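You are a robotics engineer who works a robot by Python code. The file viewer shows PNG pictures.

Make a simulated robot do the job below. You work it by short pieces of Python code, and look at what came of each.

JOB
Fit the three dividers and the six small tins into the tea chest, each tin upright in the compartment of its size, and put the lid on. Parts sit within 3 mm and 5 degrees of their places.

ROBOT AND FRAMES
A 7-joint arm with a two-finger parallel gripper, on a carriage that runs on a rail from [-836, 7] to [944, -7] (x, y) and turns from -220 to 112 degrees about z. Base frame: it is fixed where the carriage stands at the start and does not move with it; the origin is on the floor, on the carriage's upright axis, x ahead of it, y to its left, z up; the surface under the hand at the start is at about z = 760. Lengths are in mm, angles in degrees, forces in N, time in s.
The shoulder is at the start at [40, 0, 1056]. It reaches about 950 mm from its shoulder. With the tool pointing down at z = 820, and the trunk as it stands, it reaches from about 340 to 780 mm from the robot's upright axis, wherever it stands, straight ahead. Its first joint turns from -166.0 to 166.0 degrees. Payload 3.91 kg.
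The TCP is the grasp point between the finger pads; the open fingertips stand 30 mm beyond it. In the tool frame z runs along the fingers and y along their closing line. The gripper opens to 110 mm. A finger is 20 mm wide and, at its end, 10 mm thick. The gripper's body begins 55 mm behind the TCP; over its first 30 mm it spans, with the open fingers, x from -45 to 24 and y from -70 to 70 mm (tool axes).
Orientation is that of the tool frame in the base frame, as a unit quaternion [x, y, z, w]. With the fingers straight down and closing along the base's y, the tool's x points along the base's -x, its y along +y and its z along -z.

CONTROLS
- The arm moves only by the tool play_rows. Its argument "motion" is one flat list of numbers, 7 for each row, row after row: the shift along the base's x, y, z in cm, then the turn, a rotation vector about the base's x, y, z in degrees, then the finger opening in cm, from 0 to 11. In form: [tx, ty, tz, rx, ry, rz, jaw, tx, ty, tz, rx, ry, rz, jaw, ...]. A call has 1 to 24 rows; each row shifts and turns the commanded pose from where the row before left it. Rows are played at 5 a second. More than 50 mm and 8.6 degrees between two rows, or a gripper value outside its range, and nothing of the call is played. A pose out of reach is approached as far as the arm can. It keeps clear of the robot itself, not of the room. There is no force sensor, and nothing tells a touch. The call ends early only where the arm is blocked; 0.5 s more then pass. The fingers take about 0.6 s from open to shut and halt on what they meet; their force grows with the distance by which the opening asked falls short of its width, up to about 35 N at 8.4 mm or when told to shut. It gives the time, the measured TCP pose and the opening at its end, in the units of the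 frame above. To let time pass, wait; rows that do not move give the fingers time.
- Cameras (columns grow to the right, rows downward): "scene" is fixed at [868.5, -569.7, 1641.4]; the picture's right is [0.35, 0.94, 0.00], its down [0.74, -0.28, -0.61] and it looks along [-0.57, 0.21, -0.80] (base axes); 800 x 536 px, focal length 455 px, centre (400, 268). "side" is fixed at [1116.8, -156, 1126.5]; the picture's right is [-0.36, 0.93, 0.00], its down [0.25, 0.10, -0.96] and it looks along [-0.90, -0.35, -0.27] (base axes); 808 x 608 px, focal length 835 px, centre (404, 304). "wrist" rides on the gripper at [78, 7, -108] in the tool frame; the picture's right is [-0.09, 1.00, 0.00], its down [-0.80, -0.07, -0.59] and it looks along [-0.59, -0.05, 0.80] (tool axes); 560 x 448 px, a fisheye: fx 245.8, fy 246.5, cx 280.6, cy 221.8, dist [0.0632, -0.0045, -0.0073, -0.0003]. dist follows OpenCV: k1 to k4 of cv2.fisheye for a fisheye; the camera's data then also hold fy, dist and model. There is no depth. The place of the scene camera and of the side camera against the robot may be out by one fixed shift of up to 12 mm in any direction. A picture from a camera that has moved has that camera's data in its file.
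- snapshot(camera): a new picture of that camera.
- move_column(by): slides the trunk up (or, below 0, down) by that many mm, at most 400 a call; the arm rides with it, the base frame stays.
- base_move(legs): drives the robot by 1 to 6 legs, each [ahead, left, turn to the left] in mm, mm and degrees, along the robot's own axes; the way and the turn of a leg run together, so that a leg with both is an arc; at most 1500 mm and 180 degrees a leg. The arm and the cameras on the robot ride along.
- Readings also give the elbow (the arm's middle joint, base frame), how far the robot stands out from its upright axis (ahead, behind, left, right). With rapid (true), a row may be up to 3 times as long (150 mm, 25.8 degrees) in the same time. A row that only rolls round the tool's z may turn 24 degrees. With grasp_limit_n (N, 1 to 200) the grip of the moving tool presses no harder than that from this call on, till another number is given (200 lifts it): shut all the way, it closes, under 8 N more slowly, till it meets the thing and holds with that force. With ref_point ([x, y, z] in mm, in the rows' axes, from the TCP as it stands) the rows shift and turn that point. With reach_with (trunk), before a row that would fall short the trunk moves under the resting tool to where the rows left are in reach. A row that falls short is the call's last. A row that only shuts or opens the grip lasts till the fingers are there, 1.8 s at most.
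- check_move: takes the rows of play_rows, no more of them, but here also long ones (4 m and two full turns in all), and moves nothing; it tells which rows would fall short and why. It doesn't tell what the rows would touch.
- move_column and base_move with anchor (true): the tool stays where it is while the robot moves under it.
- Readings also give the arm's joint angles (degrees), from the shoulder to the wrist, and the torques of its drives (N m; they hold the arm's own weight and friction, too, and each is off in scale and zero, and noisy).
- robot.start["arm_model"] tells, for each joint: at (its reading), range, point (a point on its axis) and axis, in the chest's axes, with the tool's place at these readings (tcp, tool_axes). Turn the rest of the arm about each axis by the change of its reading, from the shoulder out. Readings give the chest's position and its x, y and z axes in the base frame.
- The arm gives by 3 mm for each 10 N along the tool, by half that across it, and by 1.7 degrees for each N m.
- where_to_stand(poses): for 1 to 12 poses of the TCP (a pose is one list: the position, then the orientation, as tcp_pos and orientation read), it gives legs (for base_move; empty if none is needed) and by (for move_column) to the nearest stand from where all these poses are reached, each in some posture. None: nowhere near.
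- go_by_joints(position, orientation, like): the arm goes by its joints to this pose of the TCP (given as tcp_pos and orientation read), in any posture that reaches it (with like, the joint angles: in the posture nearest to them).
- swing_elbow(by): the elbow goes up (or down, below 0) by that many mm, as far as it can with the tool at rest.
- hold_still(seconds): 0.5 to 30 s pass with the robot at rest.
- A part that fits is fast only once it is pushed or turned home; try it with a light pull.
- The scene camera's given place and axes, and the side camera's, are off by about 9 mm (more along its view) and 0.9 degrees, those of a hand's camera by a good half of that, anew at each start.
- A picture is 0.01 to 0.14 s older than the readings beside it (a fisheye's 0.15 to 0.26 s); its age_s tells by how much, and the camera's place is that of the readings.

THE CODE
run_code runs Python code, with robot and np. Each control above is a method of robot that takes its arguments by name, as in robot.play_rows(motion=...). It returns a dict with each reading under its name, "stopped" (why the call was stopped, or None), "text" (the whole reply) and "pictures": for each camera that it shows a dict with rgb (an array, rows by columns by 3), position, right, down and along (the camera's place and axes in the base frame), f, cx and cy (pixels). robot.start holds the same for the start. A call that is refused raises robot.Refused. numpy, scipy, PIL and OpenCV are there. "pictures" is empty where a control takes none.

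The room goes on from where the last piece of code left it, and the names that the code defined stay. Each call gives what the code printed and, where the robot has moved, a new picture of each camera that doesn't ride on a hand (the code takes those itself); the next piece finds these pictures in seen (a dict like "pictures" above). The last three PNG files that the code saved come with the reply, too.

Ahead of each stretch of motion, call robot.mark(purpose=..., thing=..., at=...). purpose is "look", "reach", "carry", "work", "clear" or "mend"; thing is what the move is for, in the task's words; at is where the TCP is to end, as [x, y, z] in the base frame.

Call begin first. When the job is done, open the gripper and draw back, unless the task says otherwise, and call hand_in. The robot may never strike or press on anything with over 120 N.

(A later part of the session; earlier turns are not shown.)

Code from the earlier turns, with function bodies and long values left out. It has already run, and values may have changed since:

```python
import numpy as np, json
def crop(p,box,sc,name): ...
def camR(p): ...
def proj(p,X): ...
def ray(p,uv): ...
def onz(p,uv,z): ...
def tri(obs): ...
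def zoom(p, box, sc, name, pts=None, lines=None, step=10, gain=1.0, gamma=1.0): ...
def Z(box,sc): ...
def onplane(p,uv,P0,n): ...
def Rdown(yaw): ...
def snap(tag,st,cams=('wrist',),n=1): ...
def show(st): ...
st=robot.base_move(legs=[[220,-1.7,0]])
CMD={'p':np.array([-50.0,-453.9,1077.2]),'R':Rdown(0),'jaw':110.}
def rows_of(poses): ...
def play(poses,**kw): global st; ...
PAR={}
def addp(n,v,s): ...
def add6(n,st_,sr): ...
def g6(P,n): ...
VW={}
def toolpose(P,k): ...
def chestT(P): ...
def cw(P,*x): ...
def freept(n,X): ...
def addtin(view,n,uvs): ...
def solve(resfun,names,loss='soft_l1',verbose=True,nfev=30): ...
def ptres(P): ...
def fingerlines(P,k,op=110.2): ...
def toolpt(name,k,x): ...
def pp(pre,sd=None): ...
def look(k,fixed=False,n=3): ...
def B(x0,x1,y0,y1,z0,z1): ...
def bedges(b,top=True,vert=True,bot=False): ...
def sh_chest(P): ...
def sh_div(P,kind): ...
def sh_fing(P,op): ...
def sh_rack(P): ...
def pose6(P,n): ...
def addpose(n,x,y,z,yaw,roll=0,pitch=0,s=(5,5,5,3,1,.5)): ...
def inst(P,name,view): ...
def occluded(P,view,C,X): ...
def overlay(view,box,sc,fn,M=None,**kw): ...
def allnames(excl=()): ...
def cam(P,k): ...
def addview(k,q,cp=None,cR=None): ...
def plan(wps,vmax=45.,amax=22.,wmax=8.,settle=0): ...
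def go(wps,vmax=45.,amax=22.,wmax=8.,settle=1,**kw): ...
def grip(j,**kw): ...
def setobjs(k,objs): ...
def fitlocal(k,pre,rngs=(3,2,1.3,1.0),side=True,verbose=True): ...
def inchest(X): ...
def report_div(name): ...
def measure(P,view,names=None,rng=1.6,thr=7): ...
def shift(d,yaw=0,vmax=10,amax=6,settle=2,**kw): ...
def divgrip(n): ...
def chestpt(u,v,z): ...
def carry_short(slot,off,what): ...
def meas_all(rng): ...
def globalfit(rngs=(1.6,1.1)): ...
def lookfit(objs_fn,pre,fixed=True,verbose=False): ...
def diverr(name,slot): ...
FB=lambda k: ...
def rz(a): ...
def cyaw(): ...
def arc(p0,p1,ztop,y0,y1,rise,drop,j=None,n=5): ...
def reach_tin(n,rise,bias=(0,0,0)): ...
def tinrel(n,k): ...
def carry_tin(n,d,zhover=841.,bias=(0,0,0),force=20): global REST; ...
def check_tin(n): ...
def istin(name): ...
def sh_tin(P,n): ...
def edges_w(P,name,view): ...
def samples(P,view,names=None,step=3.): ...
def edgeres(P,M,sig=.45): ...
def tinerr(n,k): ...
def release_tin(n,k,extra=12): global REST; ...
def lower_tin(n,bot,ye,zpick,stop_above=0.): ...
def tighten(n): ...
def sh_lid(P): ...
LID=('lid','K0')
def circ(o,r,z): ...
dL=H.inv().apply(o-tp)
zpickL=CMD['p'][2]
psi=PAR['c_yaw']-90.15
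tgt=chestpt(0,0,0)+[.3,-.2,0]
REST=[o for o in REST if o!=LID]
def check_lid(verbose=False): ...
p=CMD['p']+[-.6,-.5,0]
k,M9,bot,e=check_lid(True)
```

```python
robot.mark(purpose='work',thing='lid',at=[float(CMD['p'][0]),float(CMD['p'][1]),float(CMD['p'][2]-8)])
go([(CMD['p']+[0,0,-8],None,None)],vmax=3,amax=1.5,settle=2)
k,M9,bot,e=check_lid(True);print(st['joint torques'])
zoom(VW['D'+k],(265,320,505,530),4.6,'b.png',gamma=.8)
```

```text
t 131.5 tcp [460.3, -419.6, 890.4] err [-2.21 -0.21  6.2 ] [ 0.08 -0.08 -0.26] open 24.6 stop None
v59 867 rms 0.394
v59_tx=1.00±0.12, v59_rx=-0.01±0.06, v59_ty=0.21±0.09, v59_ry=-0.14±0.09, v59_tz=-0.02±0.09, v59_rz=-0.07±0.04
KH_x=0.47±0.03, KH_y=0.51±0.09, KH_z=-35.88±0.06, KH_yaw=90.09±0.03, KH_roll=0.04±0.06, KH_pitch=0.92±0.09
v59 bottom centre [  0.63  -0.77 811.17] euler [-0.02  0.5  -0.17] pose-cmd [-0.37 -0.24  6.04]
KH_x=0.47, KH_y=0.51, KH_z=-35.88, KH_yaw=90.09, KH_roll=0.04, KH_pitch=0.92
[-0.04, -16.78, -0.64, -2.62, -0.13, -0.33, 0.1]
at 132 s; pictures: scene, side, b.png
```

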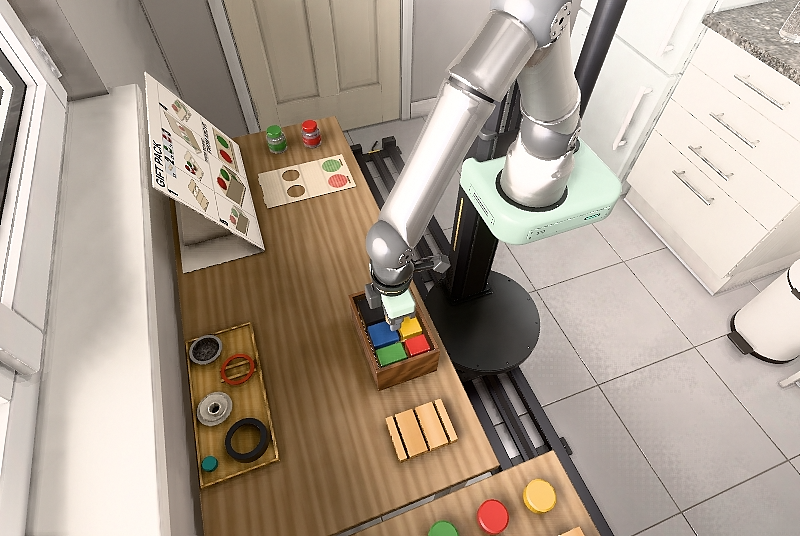

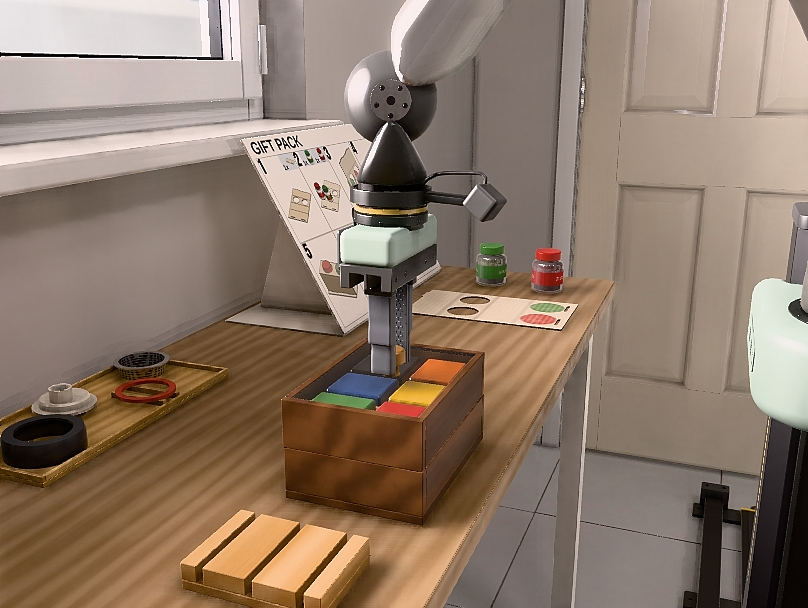

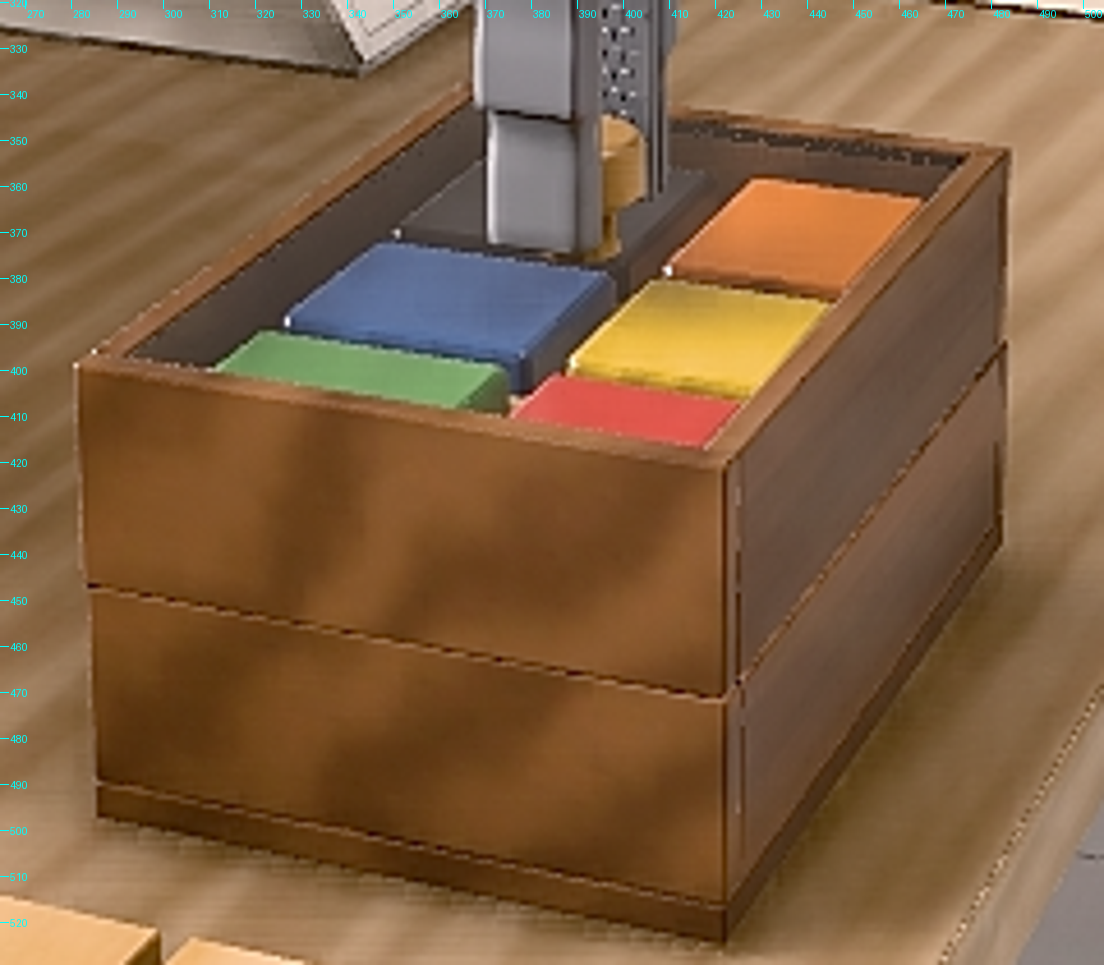

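```python
p=CMD['p']+[0,0,4.3]
robot.mark(purpose='clear',thing='lid',at=[float(p[0]),float(p[1]),1010.])
play([(p,CMD['R'],0),(p,CMD['R'],60)])
go([(np.r_[p[:2],1010],None,None)],vmax=36,amax=12,settle=2)
o=chestpt(.3,-.5,0); addpose('K1',o[0],o[1],853.6,PAR['c_yaw'],s=(2,2,2,1,1,1))
k,M9=lookfit(lambda k:REST+[('lid','K1')],['K1_'],verbose=True)
o,R=pose6(PAR,'K1');print(inchest(o),(rz(-PAR['c_yaw'])*R).as_euler('xyz',degrees=True))
zoom(VW[k],(170,50,390,230),5,'a.png',gamma=.8);zoom(VW['D'+k],(265,320,505,530),4.6,'b.png',gamma=.8);zoom(VW['S'+k],(335,275,455,400),8,'c.png',gamma=.8)
```

```text
t 132.2 tcp [460.3, -419.6, 890.4] err [-2.21 -0.21  1.9 ] [ 0.08 -0.08 -0.26] open 59.7 stop None
t 133.9 tcp [460.8, -418.9, 1012.8] err [-1.71  0.49  2.8 ] [ 0.08 -0.08 -0.26] open 59.7 stop None
v60 524 rms 0.429
v60_tx=0.98±0.39, v60_rx=-0.08±0.12, v60_ty=0.21±0.39, v60_ry=-0.08±0.12, v60_tz=-1.47±0.23, v60_rz=0.10±0.08
K1_x=462.87±0.12, K1_y=-419.74±0.11, K1_z=854.81±0.14, K1_yaw=-0.60±0.07, K1_roll=-0.14±0.06, K1_pitch=0.81±0.09
[  0.97  -0.35 854.81] [-0.14  0.81 -0.25]
at 134 s; pictures: scene, side, a.png, b.png, c.png
```

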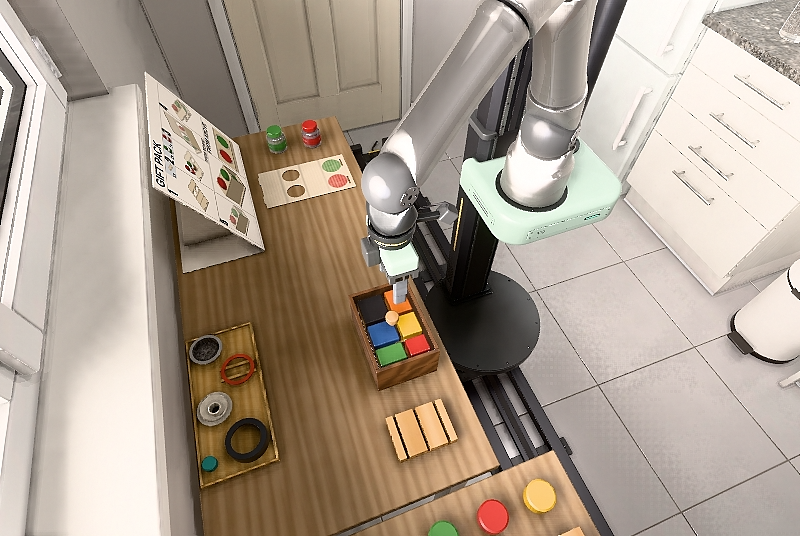

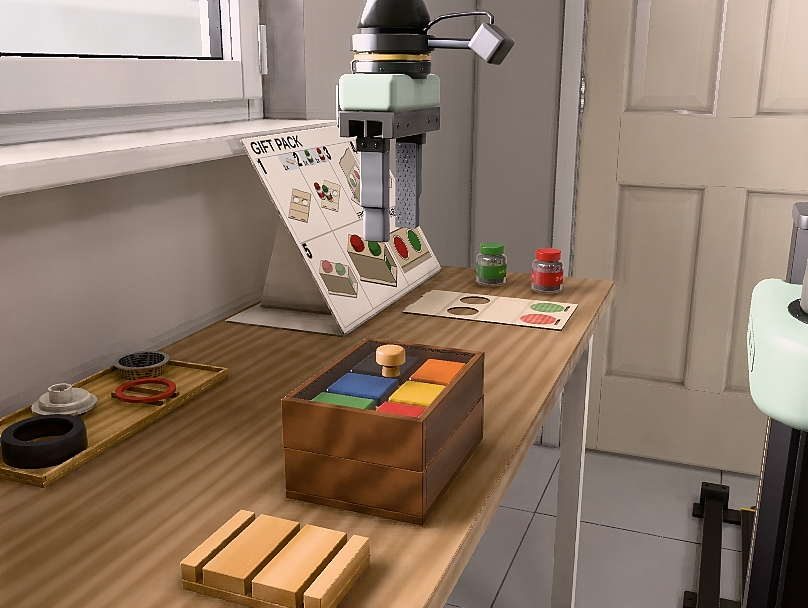

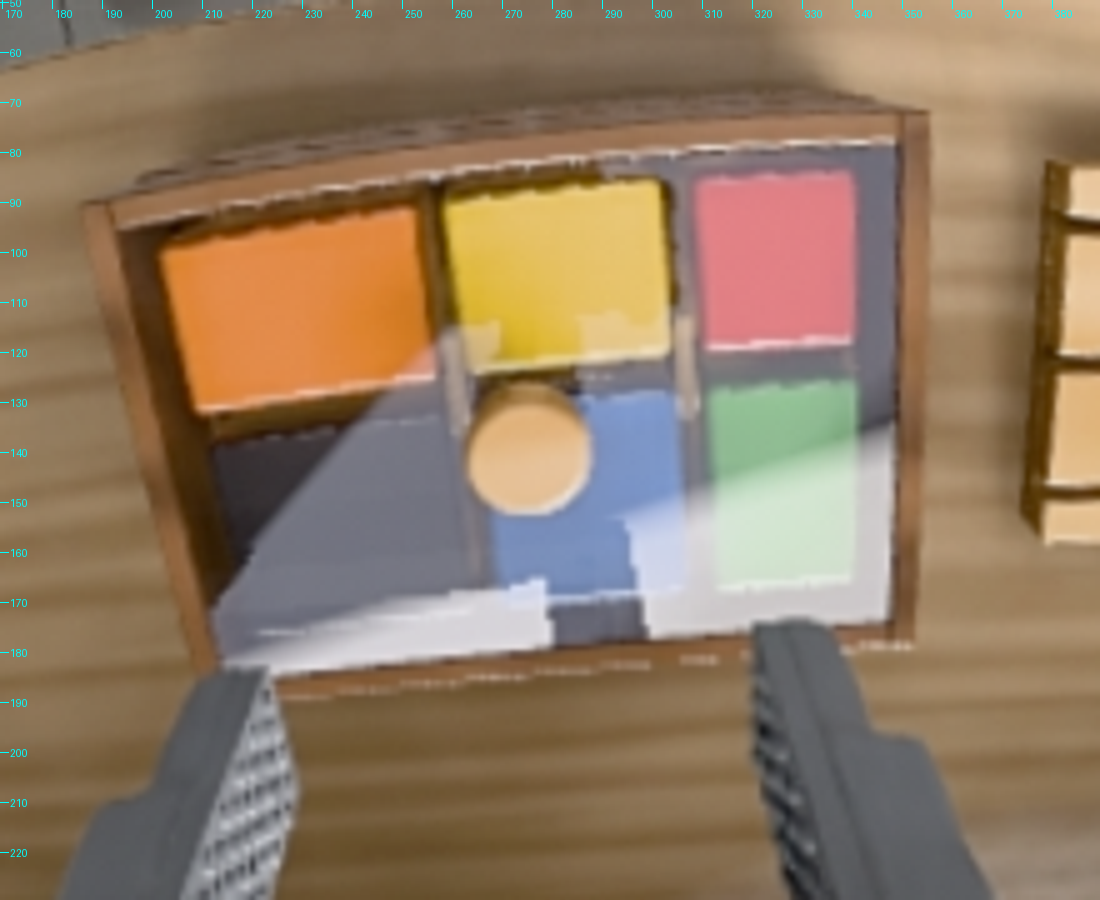

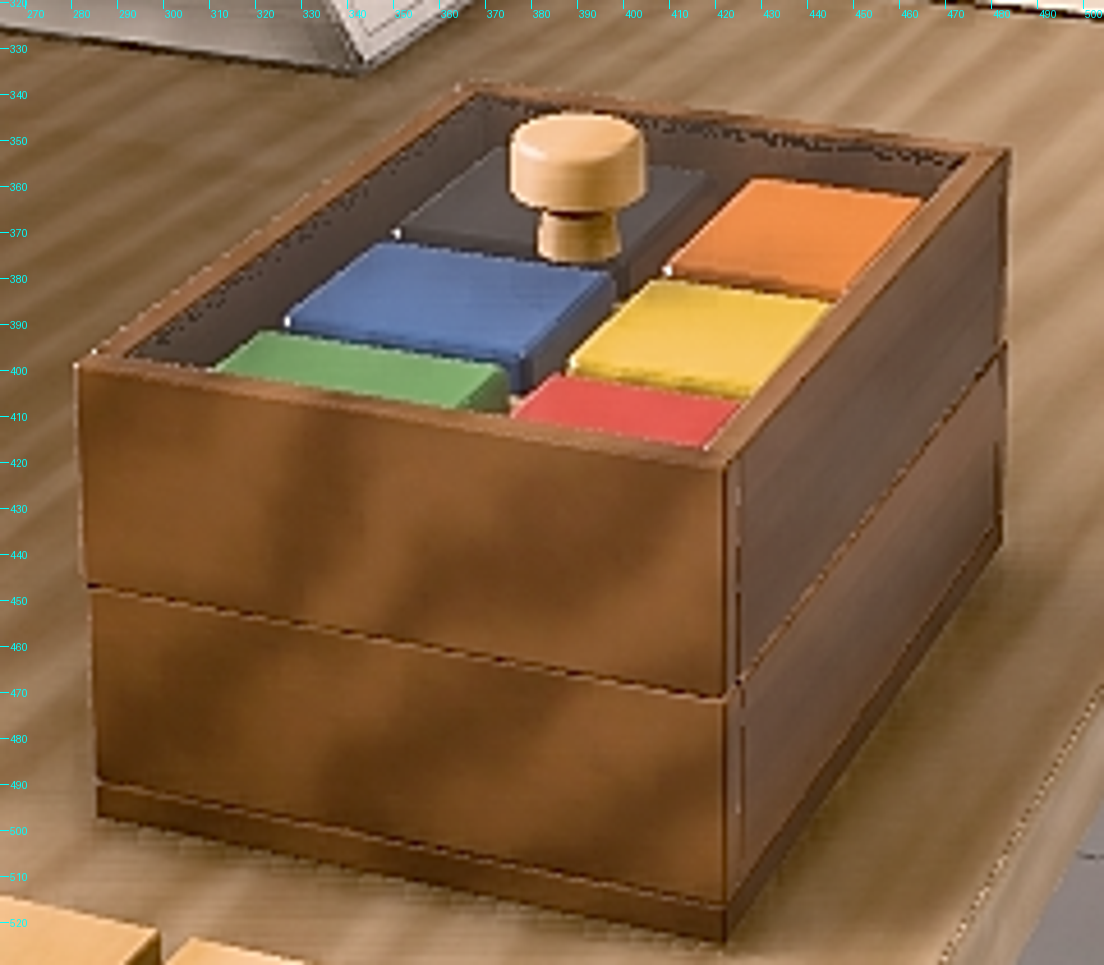

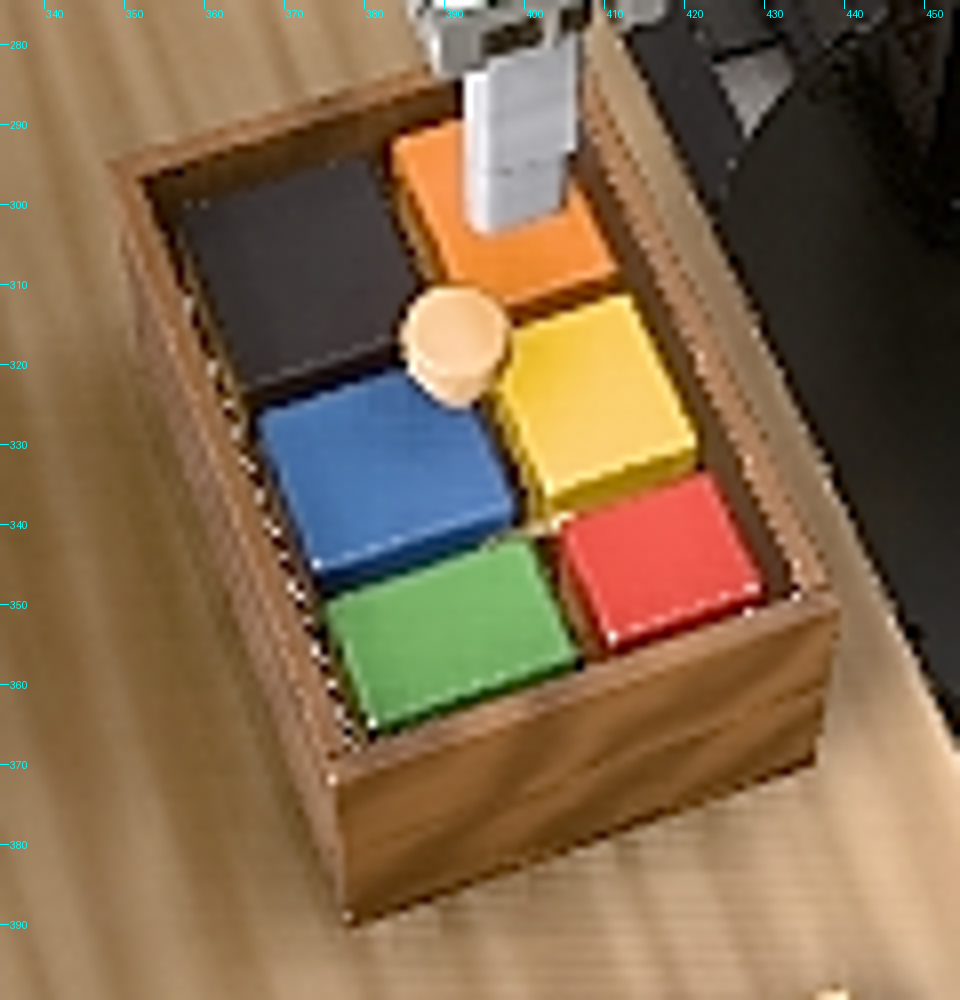

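Request:
hand_in()

```text
Handed in.
```

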